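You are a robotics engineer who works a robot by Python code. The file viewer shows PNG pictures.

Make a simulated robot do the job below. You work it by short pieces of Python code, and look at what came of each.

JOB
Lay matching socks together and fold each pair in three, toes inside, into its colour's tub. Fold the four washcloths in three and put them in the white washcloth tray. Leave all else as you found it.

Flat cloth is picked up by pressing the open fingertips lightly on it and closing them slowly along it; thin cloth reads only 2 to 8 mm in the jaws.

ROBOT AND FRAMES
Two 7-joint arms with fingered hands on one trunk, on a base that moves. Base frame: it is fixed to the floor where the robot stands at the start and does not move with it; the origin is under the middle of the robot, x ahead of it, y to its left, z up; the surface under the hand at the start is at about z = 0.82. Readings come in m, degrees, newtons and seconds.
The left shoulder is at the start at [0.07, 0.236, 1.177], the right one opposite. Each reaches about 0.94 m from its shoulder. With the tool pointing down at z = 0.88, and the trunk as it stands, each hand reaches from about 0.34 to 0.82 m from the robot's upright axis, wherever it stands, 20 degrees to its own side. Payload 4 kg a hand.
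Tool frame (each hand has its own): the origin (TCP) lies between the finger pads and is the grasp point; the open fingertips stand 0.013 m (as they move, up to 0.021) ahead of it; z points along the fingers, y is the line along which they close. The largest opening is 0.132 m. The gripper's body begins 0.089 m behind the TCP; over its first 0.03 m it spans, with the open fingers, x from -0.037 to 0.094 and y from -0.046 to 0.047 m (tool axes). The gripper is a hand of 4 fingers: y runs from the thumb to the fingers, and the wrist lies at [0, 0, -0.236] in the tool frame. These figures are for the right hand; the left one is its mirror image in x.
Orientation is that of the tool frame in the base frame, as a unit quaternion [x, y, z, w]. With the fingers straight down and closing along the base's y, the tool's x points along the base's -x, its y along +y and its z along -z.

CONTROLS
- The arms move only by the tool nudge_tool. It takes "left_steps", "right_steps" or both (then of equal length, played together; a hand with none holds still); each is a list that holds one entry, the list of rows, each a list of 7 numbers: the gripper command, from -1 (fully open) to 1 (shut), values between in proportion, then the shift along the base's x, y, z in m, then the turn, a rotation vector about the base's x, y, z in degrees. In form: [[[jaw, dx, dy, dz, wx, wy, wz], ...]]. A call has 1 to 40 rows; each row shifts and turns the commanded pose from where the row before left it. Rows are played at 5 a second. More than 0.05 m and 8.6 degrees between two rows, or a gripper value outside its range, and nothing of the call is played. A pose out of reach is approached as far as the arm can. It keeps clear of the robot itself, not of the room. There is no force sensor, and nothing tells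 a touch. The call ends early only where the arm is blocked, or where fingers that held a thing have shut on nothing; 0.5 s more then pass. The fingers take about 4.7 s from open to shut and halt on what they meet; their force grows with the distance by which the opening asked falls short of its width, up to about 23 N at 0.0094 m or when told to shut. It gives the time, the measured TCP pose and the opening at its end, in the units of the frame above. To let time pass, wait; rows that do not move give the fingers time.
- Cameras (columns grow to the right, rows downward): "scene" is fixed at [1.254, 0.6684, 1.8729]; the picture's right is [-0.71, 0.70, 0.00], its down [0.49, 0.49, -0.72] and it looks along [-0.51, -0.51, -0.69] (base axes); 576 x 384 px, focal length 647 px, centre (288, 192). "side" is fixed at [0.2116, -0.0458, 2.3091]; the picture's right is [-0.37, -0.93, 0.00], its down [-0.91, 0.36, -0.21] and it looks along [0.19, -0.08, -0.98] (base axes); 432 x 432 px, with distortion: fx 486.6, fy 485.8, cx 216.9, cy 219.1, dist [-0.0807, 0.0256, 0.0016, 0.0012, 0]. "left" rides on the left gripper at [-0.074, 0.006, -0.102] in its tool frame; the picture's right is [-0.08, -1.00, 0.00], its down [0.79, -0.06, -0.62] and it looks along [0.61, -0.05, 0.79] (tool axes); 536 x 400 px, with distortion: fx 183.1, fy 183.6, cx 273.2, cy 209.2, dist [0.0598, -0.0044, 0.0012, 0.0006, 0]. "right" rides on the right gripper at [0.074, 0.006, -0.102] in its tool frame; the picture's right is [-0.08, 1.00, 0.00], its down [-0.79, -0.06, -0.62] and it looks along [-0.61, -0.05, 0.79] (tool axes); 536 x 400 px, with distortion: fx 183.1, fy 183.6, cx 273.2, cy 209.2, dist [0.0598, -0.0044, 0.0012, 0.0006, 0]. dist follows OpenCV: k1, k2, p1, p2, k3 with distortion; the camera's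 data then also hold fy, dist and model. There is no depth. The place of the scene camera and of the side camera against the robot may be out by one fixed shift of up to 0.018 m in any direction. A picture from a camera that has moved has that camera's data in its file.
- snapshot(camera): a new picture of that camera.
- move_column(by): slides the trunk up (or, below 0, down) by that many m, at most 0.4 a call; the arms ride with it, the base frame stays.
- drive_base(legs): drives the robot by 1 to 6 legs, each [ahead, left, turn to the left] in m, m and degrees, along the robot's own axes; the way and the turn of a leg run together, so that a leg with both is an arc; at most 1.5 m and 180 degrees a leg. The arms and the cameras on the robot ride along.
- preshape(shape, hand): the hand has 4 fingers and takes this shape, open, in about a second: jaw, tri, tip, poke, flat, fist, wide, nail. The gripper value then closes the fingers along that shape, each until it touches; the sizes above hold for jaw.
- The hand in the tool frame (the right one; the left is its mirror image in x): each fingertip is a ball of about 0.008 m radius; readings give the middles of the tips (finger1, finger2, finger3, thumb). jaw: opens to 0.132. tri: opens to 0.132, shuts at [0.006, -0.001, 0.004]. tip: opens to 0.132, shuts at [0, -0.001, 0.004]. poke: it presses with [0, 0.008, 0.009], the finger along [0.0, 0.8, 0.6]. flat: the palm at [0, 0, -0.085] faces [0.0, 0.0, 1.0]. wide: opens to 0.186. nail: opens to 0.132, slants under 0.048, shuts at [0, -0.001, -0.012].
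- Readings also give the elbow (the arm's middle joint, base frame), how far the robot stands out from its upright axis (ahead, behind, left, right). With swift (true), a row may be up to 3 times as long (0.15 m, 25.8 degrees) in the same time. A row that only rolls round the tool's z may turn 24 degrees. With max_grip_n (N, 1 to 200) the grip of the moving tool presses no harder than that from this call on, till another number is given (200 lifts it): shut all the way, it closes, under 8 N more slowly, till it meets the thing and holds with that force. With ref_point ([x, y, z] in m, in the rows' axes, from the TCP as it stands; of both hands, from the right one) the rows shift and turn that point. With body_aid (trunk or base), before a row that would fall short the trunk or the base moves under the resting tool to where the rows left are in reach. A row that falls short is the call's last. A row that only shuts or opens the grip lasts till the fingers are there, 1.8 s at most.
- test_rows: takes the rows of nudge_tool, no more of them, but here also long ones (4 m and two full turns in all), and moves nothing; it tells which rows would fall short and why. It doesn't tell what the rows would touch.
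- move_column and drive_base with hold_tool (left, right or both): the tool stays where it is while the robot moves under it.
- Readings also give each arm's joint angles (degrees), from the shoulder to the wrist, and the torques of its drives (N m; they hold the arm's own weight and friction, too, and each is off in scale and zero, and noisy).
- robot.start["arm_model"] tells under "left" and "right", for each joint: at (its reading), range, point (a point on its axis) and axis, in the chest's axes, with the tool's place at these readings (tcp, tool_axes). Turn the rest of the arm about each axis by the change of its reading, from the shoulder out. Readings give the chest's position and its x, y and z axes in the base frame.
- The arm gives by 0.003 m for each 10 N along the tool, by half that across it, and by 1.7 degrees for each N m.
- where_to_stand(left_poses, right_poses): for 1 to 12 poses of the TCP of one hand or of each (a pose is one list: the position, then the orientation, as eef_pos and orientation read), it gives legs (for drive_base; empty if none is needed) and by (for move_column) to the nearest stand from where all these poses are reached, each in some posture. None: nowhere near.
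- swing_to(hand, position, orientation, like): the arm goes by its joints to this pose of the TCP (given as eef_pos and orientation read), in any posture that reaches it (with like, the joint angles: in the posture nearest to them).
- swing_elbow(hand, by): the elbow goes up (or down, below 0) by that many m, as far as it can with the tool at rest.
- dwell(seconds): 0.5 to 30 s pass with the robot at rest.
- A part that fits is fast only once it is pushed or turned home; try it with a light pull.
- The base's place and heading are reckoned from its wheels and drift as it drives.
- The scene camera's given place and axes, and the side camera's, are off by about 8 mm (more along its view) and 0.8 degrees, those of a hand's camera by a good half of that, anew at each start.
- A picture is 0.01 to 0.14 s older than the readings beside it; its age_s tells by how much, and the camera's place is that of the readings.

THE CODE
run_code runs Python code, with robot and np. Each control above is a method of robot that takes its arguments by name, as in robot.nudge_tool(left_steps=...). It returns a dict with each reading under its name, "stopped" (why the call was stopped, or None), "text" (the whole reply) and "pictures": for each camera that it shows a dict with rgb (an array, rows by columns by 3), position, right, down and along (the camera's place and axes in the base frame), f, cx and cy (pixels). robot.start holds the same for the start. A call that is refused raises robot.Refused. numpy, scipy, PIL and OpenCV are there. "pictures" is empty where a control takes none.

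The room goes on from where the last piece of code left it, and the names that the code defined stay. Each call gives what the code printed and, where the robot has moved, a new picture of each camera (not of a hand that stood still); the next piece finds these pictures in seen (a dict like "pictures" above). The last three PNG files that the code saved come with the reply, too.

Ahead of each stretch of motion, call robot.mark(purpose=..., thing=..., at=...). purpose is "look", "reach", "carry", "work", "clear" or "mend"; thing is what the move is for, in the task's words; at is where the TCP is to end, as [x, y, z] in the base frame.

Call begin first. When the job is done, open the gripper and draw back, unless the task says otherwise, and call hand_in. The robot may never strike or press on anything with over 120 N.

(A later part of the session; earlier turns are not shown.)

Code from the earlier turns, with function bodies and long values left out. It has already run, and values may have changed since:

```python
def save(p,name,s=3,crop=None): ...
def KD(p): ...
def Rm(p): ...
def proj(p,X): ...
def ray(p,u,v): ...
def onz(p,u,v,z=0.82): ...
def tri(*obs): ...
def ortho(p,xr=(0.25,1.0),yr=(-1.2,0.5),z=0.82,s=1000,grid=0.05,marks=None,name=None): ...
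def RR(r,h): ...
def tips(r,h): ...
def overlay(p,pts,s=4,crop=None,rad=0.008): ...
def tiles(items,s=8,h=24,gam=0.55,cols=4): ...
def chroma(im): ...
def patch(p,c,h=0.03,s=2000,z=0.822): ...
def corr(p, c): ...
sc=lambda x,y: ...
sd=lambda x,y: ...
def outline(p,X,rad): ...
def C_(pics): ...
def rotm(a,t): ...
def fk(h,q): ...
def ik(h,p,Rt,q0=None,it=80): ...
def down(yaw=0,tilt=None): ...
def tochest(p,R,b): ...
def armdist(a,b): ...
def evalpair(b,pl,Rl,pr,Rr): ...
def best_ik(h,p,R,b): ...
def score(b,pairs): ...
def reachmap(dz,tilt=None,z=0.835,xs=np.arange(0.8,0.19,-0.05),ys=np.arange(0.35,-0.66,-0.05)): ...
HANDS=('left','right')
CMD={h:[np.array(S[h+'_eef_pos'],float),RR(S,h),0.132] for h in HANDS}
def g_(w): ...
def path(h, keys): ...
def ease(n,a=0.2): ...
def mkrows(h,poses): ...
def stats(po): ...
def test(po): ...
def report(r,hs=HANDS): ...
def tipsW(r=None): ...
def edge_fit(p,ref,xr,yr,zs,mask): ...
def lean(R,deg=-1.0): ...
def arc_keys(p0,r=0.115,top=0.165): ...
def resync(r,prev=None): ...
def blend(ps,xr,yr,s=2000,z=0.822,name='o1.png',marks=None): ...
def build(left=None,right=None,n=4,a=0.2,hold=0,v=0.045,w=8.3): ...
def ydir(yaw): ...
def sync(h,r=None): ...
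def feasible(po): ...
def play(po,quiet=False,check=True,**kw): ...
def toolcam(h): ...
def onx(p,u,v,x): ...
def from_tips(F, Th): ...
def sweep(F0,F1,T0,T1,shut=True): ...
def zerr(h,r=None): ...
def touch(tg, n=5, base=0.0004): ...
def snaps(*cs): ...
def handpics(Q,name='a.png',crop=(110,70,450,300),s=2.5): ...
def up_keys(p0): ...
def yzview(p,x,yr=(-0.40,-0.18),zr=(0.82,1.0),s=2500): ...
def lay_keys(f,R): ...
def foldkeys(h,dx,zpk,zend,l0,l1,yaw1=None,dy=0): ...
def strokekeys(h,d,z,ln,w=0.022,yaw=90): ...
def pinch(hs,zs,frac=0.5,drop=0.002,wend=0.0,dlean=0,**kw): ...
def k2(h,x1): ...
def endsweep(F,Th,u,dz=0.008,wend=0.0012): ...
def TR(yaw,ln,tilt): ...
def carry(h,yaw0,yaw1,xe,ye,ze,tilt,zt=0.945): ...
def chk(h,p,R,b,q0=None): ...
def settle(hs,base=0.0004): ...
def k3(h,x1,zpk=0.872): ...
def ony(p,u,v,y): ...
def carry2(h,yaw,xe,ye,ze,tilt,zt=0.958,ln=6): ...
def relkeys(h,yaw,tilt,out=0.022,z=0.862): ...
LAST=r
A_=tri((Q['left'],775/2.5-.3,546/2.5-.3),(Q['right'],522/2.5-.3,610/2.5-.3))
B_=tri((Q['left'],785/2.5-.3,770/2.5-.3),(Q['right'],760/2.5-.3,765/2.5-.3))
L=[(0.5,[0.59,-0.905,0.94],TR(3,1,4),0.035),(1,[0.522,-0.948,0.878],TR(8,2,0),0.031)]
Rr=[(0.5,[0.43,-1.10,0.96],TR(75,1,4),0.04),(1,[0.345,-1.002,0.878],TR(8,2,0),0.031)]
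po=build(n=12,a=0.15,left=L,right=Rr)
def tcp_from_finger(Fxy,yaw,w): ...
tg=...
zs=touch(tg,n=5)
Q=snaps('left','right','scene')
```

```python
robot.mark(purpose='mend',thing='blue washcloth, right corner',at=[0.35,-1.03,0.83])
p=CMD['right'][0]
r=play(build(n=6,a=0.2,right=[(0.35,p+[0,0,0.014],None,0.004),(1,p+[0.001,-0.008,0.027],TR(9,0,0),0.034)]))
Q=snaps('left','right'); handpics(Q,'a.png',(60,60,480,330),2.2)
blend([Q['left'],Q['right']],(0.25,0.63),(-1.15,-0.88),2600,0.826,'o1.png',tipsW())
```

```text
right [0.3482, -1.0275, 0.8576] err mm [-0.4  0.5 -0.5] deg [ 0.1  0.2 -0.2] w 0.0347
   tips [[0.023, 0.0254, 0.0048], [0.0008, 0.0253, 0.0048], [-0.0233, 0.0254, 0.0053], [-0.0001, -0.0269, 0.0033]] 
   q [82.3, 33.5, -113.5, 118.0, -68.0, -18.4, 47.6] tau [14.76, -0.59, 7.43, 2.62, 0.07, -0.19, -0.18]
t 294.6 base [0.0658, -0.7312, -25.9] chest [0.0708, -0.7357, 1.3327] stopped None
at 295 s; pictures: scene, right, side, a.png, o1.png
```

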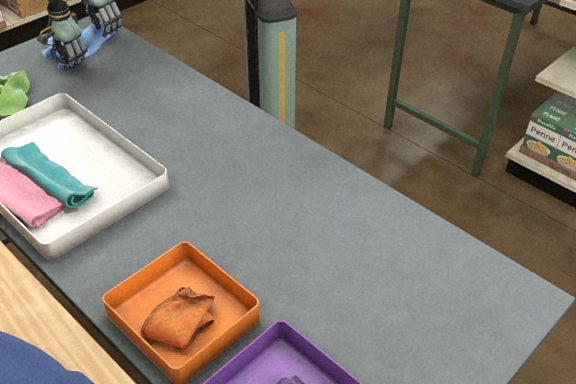

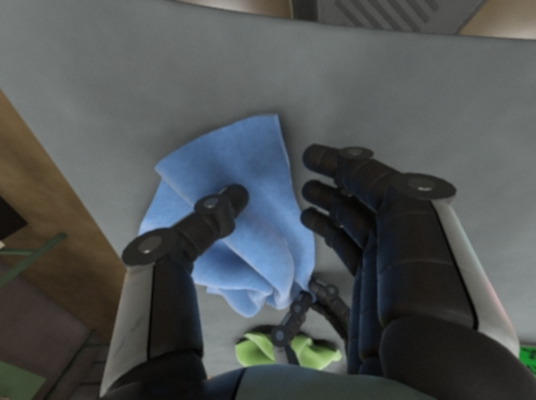

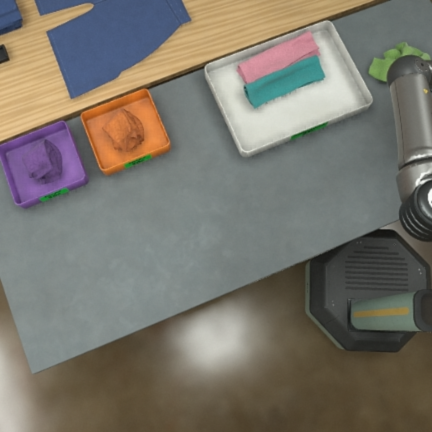

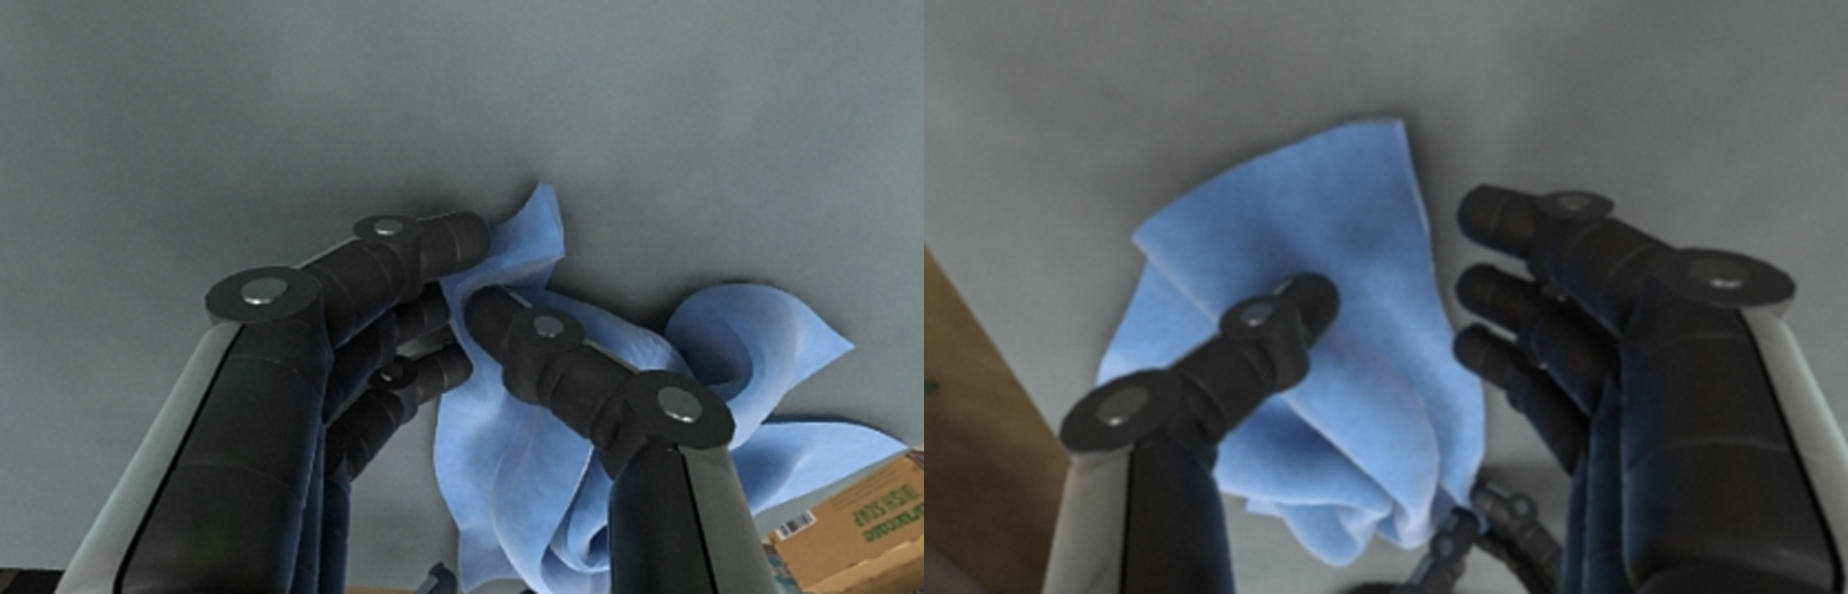

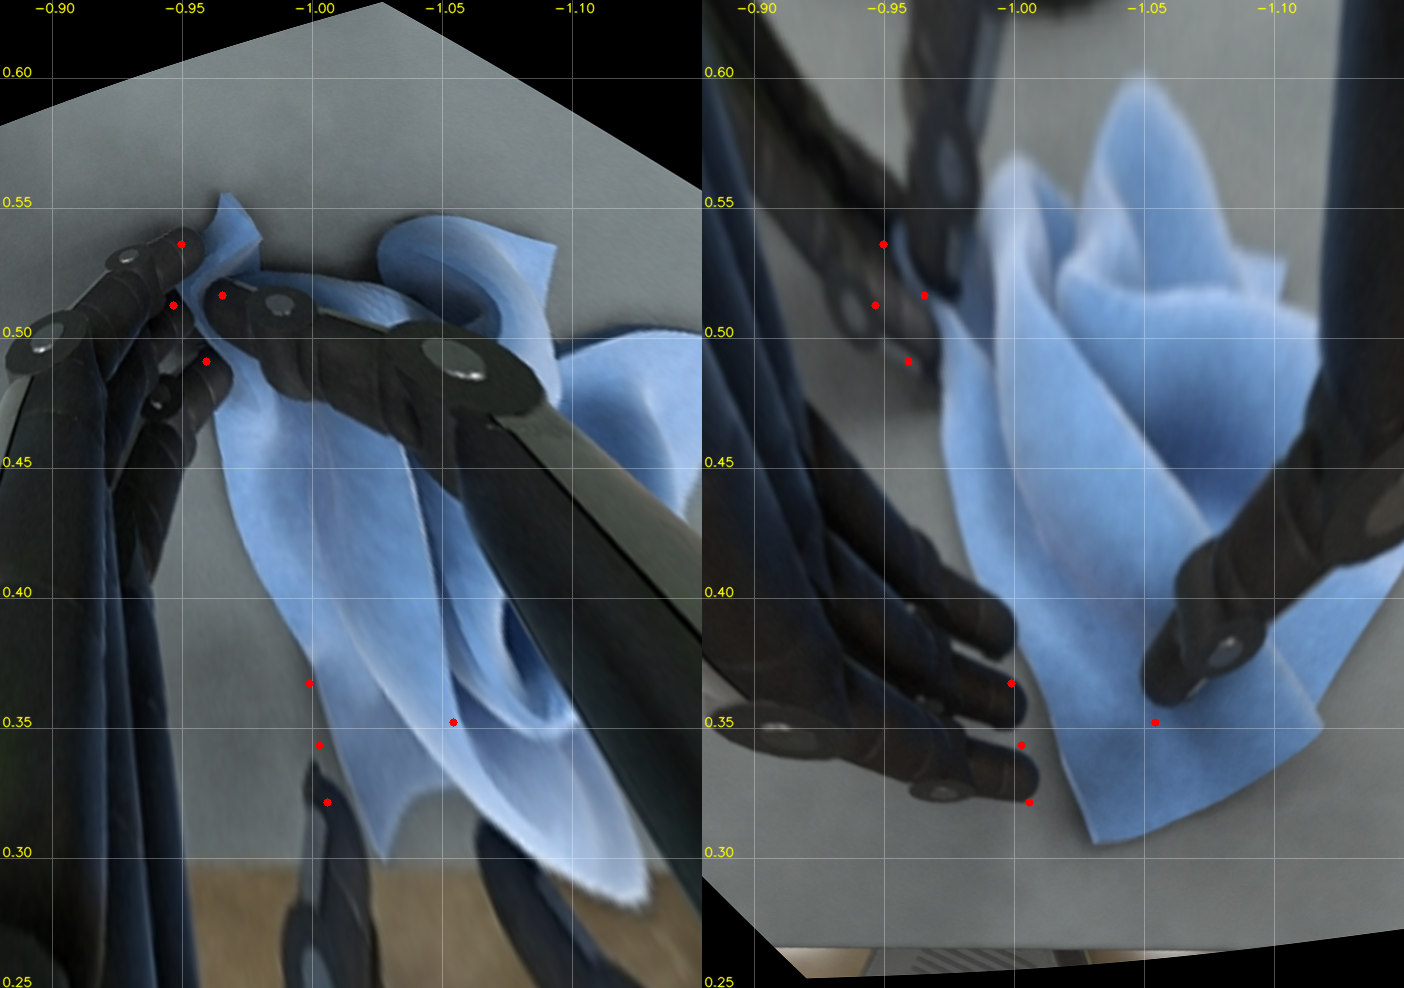

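```python
tg={'right':(tcp_from_finger((0.340,-1.0075),20,0.033),0.8315,TR(20,0,0),0.033)}
zs=touch(tg,n=4); print(zs); report(LAST,['right'])
Q=snaps('right'); handpics(Q,'b.png')
r=pinch(['right'],{'right':min(zs['right'],0.832)},frac=0.3,drop=0.002,wend=0.0012,dlean=-1)
Q=snaps('left','right','scene')
handpics(Q,'a.png')
```

```text
touch {'right': (np.float64(0.8315), np.float64(2.7), 12.61)}
{'right': 0.8322}
right [0.3481, -1.0318, 0.8342] err mm [-0.3 -1.3  2.7] deg [-0.8 -0.1  0.1] w 0.0347
   tips [[0.0227, 0.0245, 0.0047], [0.0, 0.0238, 0.0046], [-0.0233, 0.0254, 0.0053], [-0.0005, -0.0256, 0.0029]] 
   q [81.3, 32.2, -116.8, 115.2, -64.5, -20.3, 34.5] tau [12.61, -1.63, 5.44, 2.36, 0.9, 0.02, -0.19]
t 295.9 base [0.0658, -0.7313, -25.9] chest [0.0694, -0.7352, 1.332] stopped None
right [0.3516, -1.0385, 0.8326] err mm [-0.2  1.3  2.6] deg [ 0.2 -0.   0.3] w 0.006
   tips [[0.0223, 0.0006, 0.0018], [-0.0002, 0.0152, 0.0055], [-0.0227, 0.0019, 0.0021], [0.0005, -0.0035, -0.0012]] 
   q [81.3, 34.2, -116.4, 113.9, -62.9, -18.1, 30.7] tau [14.27, 0.95, 5.48, 0.84, -0.23, -0.97, -0.11]
t 298.5 base [0.0658, -0.7312, -25.9] chest [0.0694, -0.7348, 1.3318] stopped None
at 299 s; pictures: scene, right, side, b.png, a.png
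```

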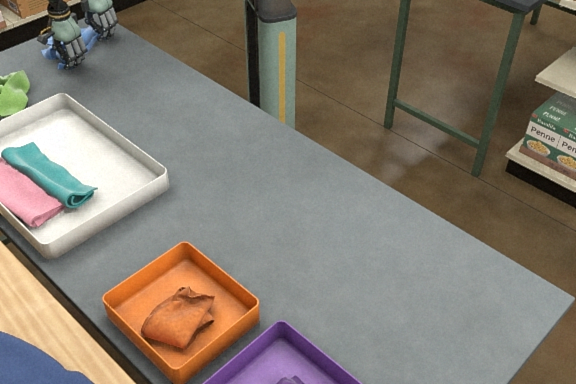

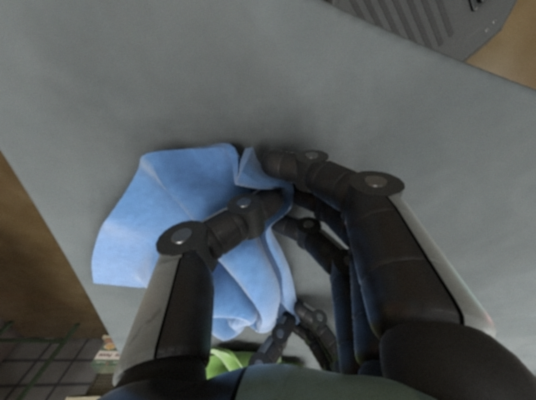

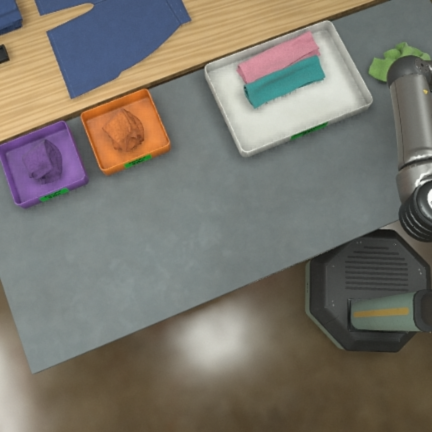

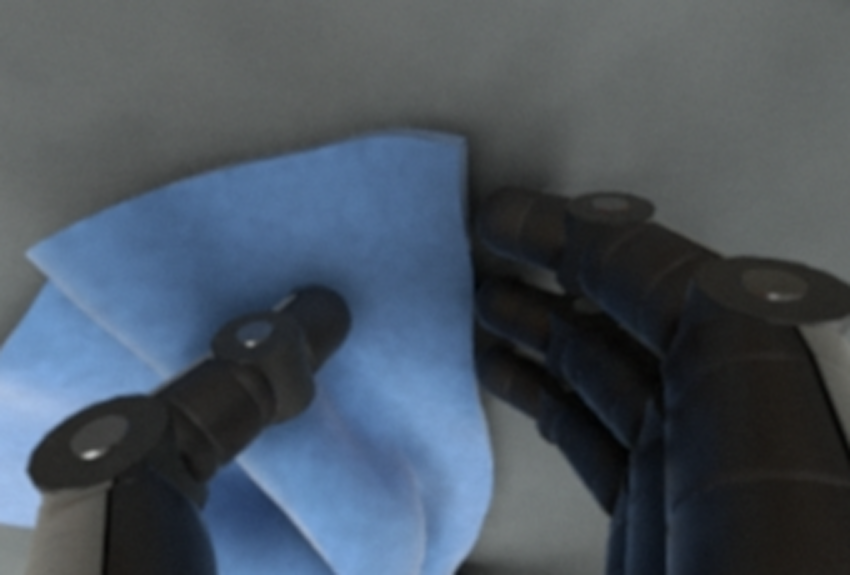

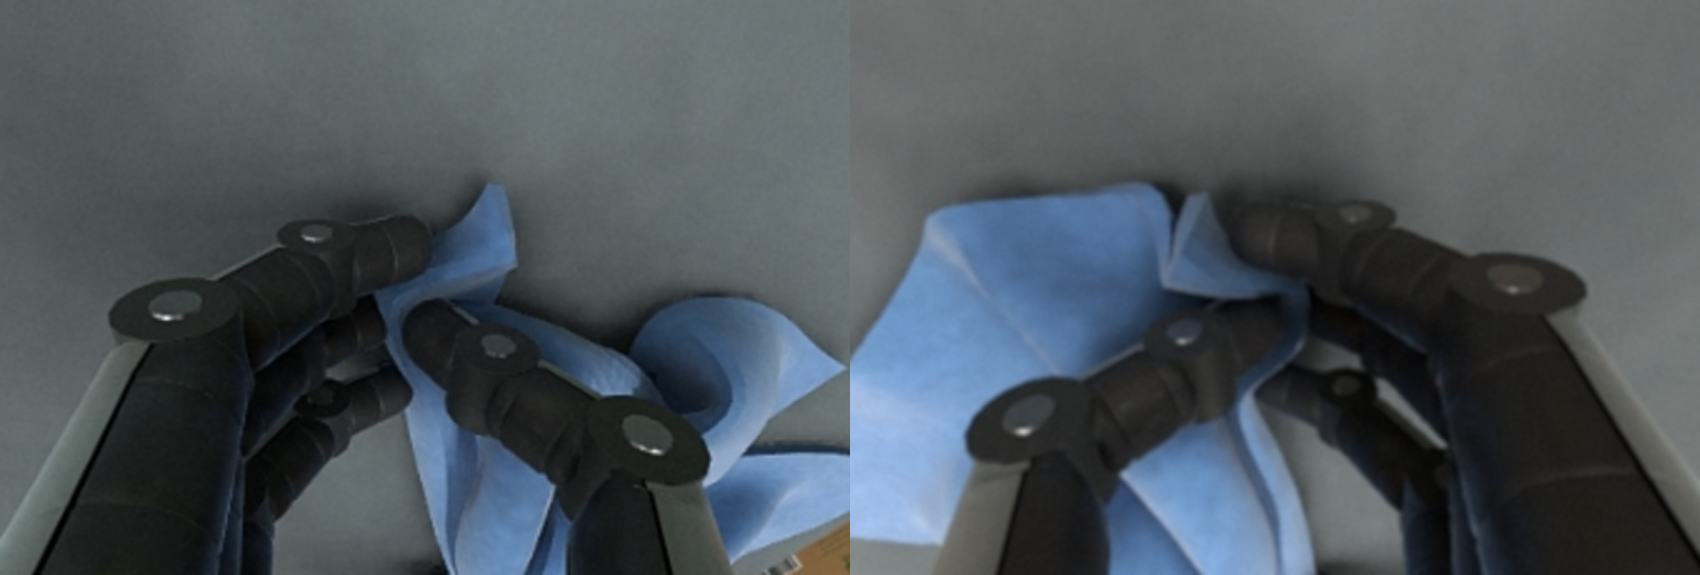

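```python
robot.mark(purpose='work',thing='blue washcloth, shake out by two corners',at=[0.56,-0.89,1.15])
def pair(c,yaw,d,z,ln=2,tilt=0,dyl=0,dyr=0):
    u=np.array([np.cos(np.radians(yaw)),np.sin(np.radians(yaw))])
    c=np.array(c,float)
    return {'left':(np.r_[c+u*d/2,z],TR(yaw+dyl,ln,tilt)),'right':(np.r_[c-u*d/2,z+0.001],TR(yaw+dyr,ln,tilt))}
def pairkeys(seq):
    return {h:[(s,P[h][0],P[h][1],None) for s,P in seq] for h in HANDS}
seq=[(0.25,pair((0.437,-0.998),26,0.183,0.90,2,0,-7,-3)),(0.6,pair((0.47,-0.992),42,0.186,1.04,4,0,-2,0)),(1,pair((0.52,-0.972),64,0.187,1.15,5))]
po=build(n=14,a=0.2,**pairkeys(seq)); stats(po)
r=play(po)
Q=snaps('left','right','scene','side')
handpics(Q,'a.png',(60,20,480,350),2.2); save(Q['scene'],'b.png',8,(0,0,160,110))
```

```text
left 14 rows, max step 0.040 m 5.4 deg
right 14 rows, max step 0.041 m 4.9 deg
left [0.5605, -0.8889, 1.1504] err mm [-0.5 -0.9  0.4] deg [0.2 0.1 0.1] w 0.0033
   tips [[-0.0227, 0.0015, 0.0023], [-0.0004, 0.0123, 0.0062], [0.0232, 0.0055, 0.0031], [0.0006, -0.0058, 0.0021]] 
   q [125.7, 20.2, -112.9, 106.1, -70.9, 24.4, -5.9] tau [18.21, 2.17, 7.21, -3.29, -0.4, -0.08, -0.03]
right [0.4796, -1.0555, 1.1504] err mm [ 0.6  0.5 -0.6] deg [-0.2 -0.1  0.2] w 0.0
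   tips [[0.0229, -0.0018, 0.0007], [0.0001, 0.0141, 0.0068], [-0.0226, 0.0004, 0.0013], [0.0002, -0.0034, 0.0005]] 
   q [128.0, 24.8, -116.0, 109.4, -69.7, 23.9, -7.9] tau [15.97, 0.21, 6.82, -3.19, -0.56, -0.35, -0.17]
t 301.8 base [0.0659, -0.7313, -25.9] chest [0.0714, -0.7357, 1.3321] stopped None
at 304 s; pictures: scene, right, left, side, a.png, b.png
```

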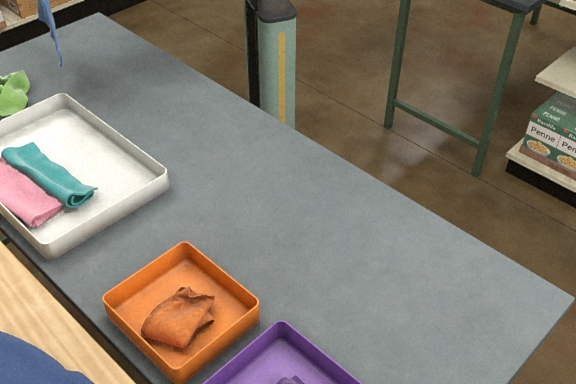

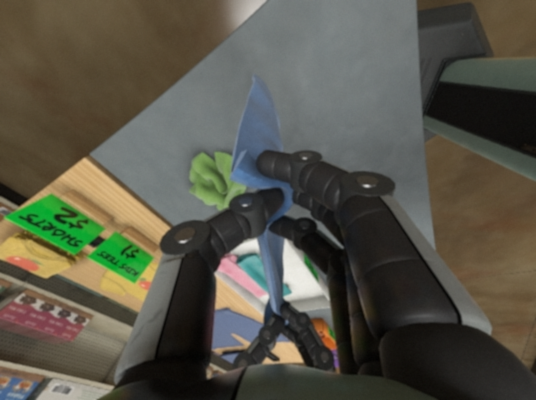

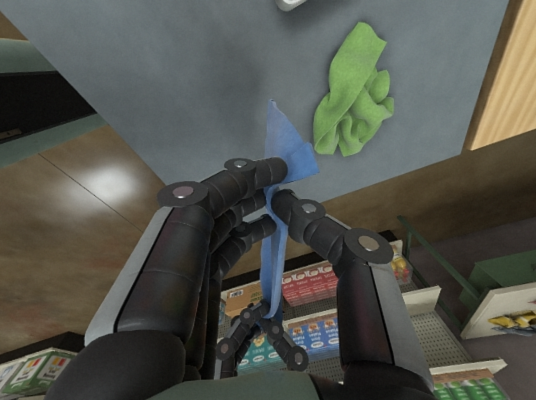

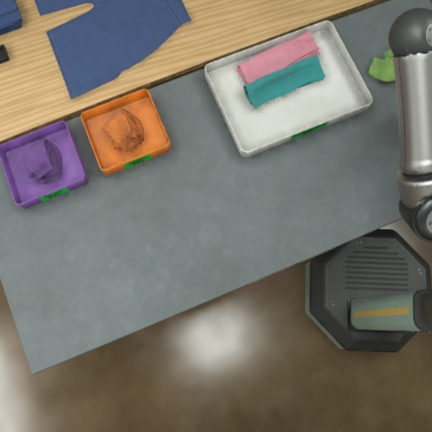

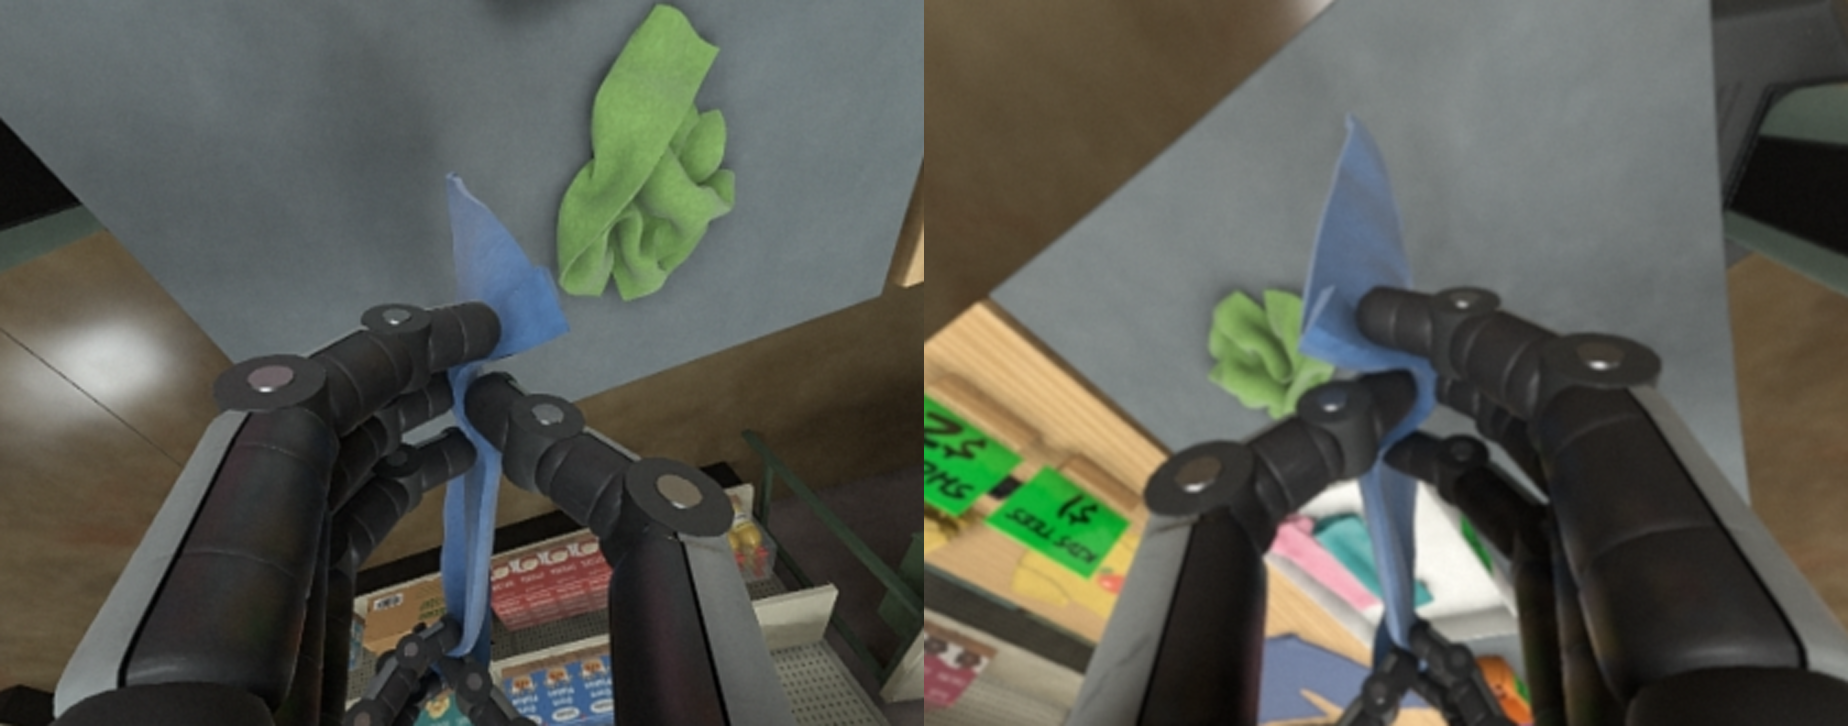

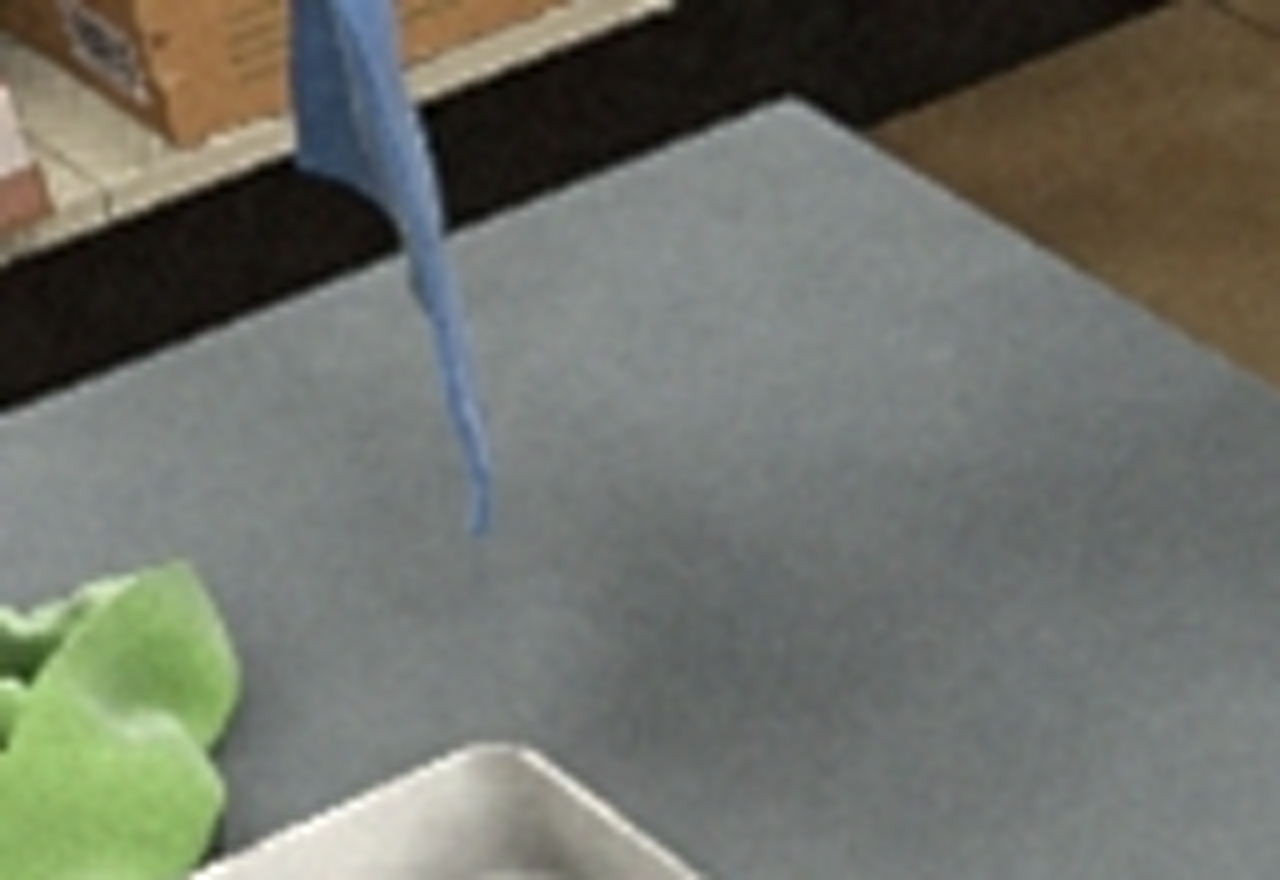

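```python
robot.mark(purpose='carry',thing='blue washcloth to the folding place',at=[0.58,-0.655,1.15])
r=robot.drive_base(legs=[[0,0,25.3]]); LAST=r; resync(r); report(r)
Q=snaps('left','right','scene','side')
save(Q['scene'],'b.png',6,(0,0,220,170))
handpics(Q,'a.png',(60,20,480,350),2.2)
```

```text
left [0.5794, -0.6581, 1.15] err mm [0. 0. 0.] deg [0. 0. 0.] w 0.0032
   tips [[-0.0227, 0.0015, 0.0023], [-0.0004, 0.0123, 0.0062], [0.0229, 0.0048, 0.0034], [0.0006, -0.0058, 0.0021]] 
   q [125.7, 20.2, -112.9, 106.1, -70.9, 24.4, -5.9] tau [18.82, 1.84, 6.93, -3.32, -0.54, -0.07, -0.08]
right [0.5789, -0.8439, 1.1503] err mm [0. 0. 0.] deg [0. 0. 0.] w 0.0
   tips [[0.0229, -0.0018, 0.0007], [0.0001, 0.0141, 0.0068], [-0.0233, -0.0011, 0.0002], [0.0002, -0.0034, 0.0005]] 
   q [128.0, 25.0, -116.0, 109.5, -69.7, 23.8, -7.9] tau [16.09, -0.29, 6.91, -3.17, -0.54, -0.35, -0.13]
t 307.4 base [0.0662, -0.7338, 0.2] chest [0.0725, -0.7331, 1.3323] stopped None
at 310 s; pictures: scene, right, left, side, b.png, a.png
```

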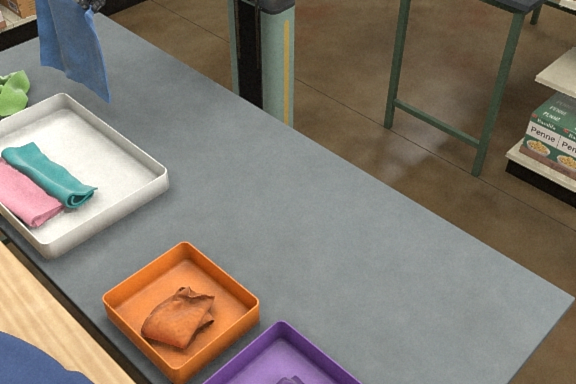

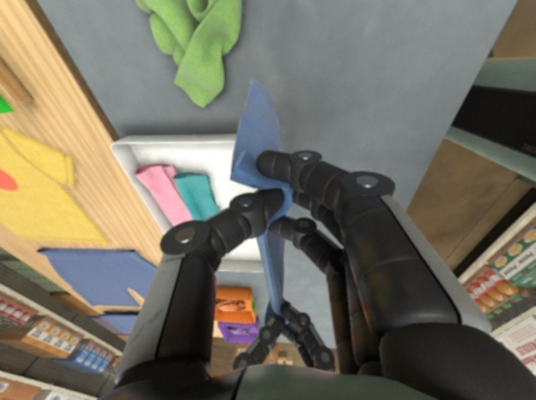

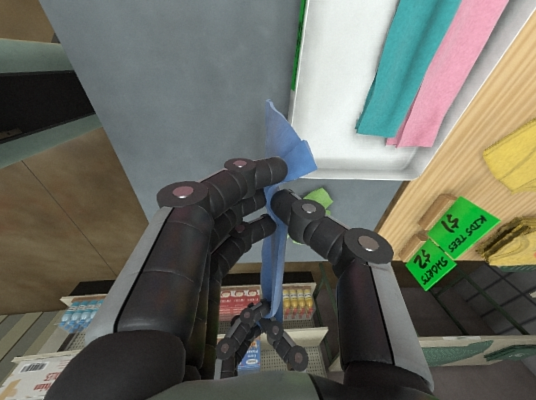

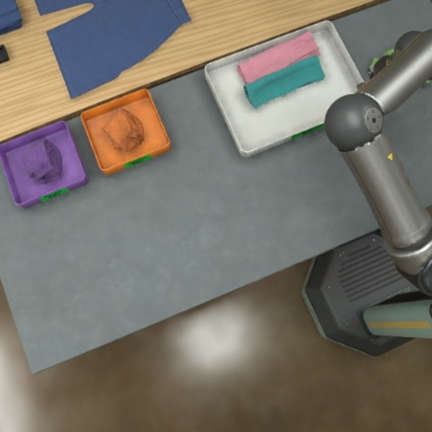

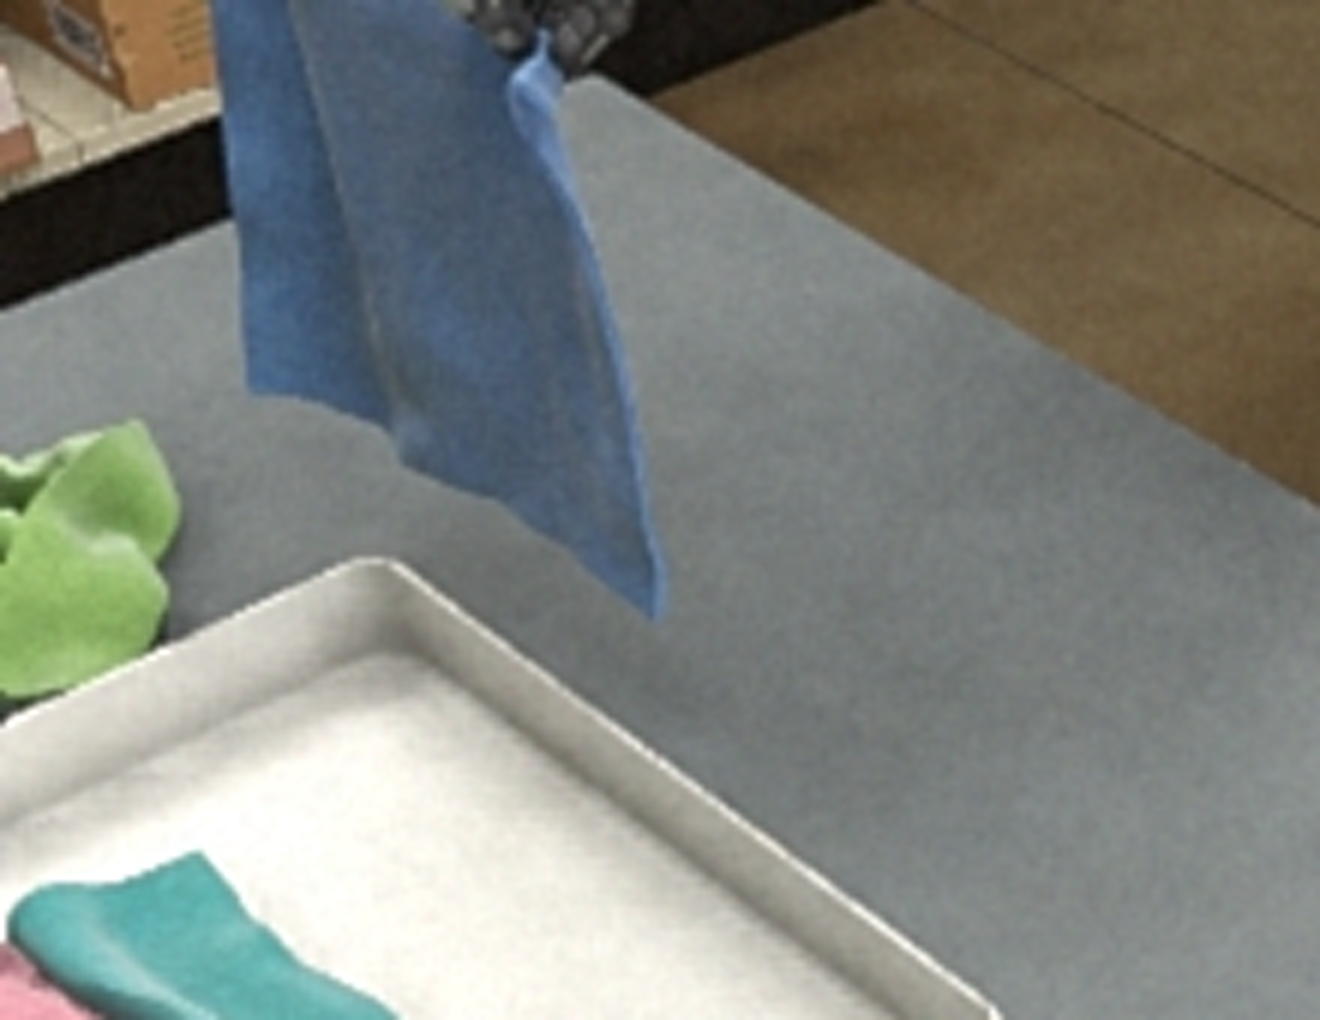

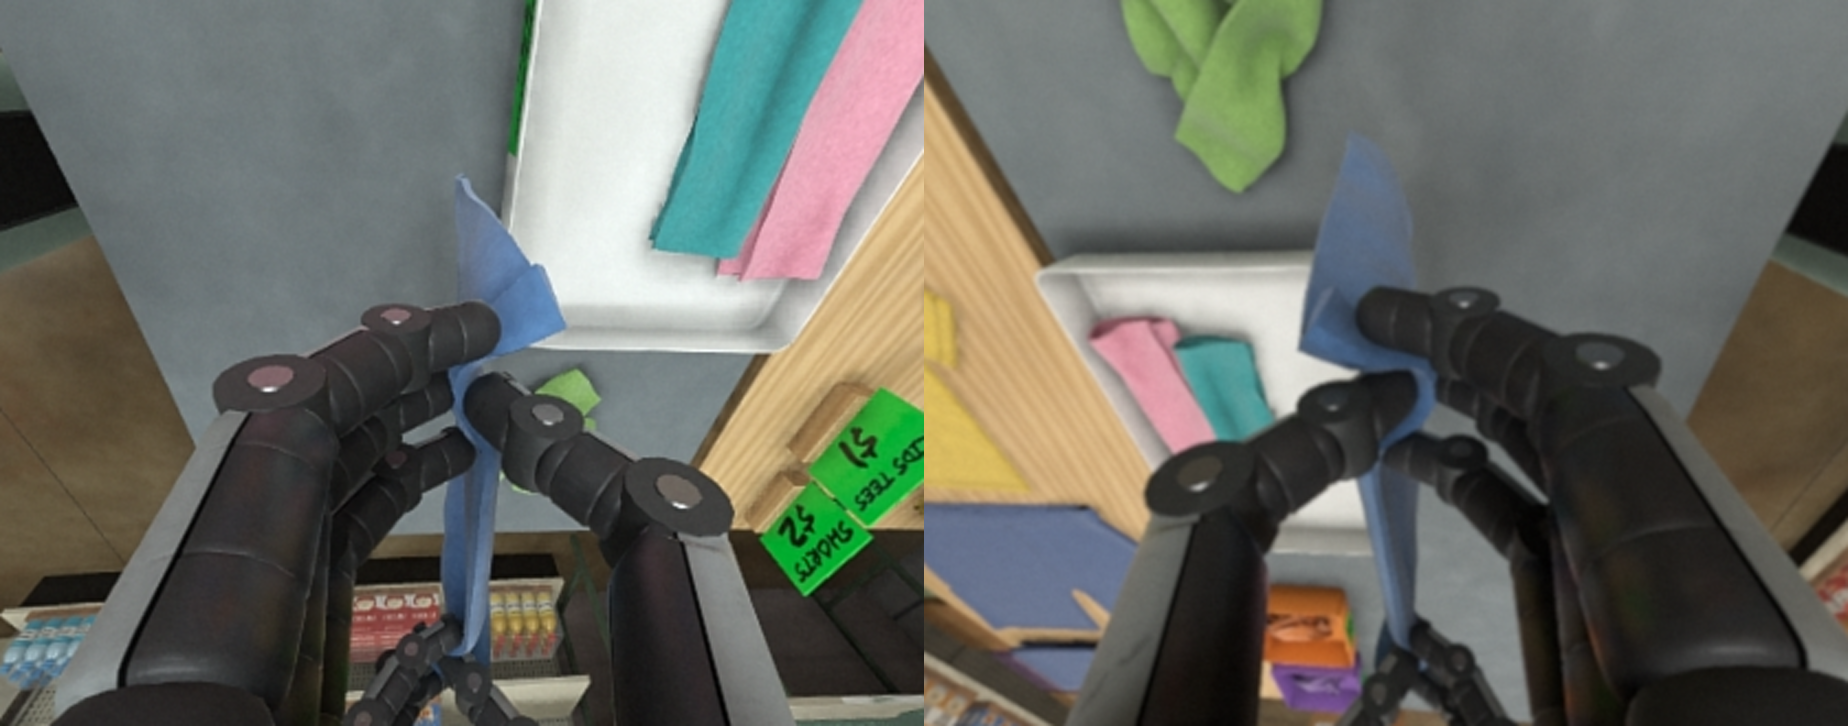

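```python
robot.mark(purpose='work',thing='blue washcloth, lay it flat',at=[0.325,-0.66,0.86])
yc=-0.751
seq=[(0.14,pair((0.598,yc),90,0.187,1.105,5)),(0.3,pair((0.562,yc),90,0.187,1.068,5)),(0.5,pair((0.495,yc),90,0.187,1.005,5)),(0.7,pair((0.42,yc),90,0.187,0.938,4)),(0.88,pair((0.355,yc),90,0.187,0.882,2)),(1,pair((0.328,yc),90,0.187,0.860,0))]
po=build(n=18,a=0.1,**pairkeys(seq)); stats(po)
r=play(po)
Q=snaps('left','right','scene','side')
handpics(Q,'a.png',(0,60,536,330),1.8); save(Q['scene'],'b.png',8,(50,20,220,140))
blend([Q['left'],Q['right']],(0.26,0.66),(-0.98,-0.54),2000,0.824,'o1.png',tipsW())
```

```text
left 18 rows, max step 0.031 m 1.0 deg
right 18 rows, max step 0.031 m 1.0 deg
left [0.3274, -0.6585, 0.8608] err mm [-0.6 -1.   0.8] deg [-0.2 -0.3  0.2] w 0.0032
   tips [[-0.0227, 0.0015, 0.0023], [-0.0004, 0.0123, 0.0062], [0.0229, 0.0048, 0.0034], [0.0006, -0.0058, 0.0021]] 
   q [90.1, 8.7, -128.6, 131.6, -59.2, -24.8, 26.1] tau [14.42, 1.44, 4.69, 3.09, -0.32, 0.15, -0.08]
right [0.3275, -0.8448, 0.8614] err mm [-0.5 -0.3  0.4] deg [-0.1 -0.2  0. ] w 0.0
   tips [[0.0229, -0.0018, 0.0007], [0.0001, 0.0141, 0.0068], [-0.0233, -0.0011, 0.0002], [0.0002, -0.0034, 0.0005]] 
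   q [88.7, 16.8, -129.0, 134.6, -60.9, -27.8, 21.1] tau [13.53, 0.19, 4.89, 3.84, -0.29, 0.08, -0.21]
t 314.3 base [0.0662, -0.7338, 0.2] chest [0.0716, -0.7337, 1.3322] stopped None
at 314 s; pictures: scene, right, left, side, a.png, b.png, o1.png
```

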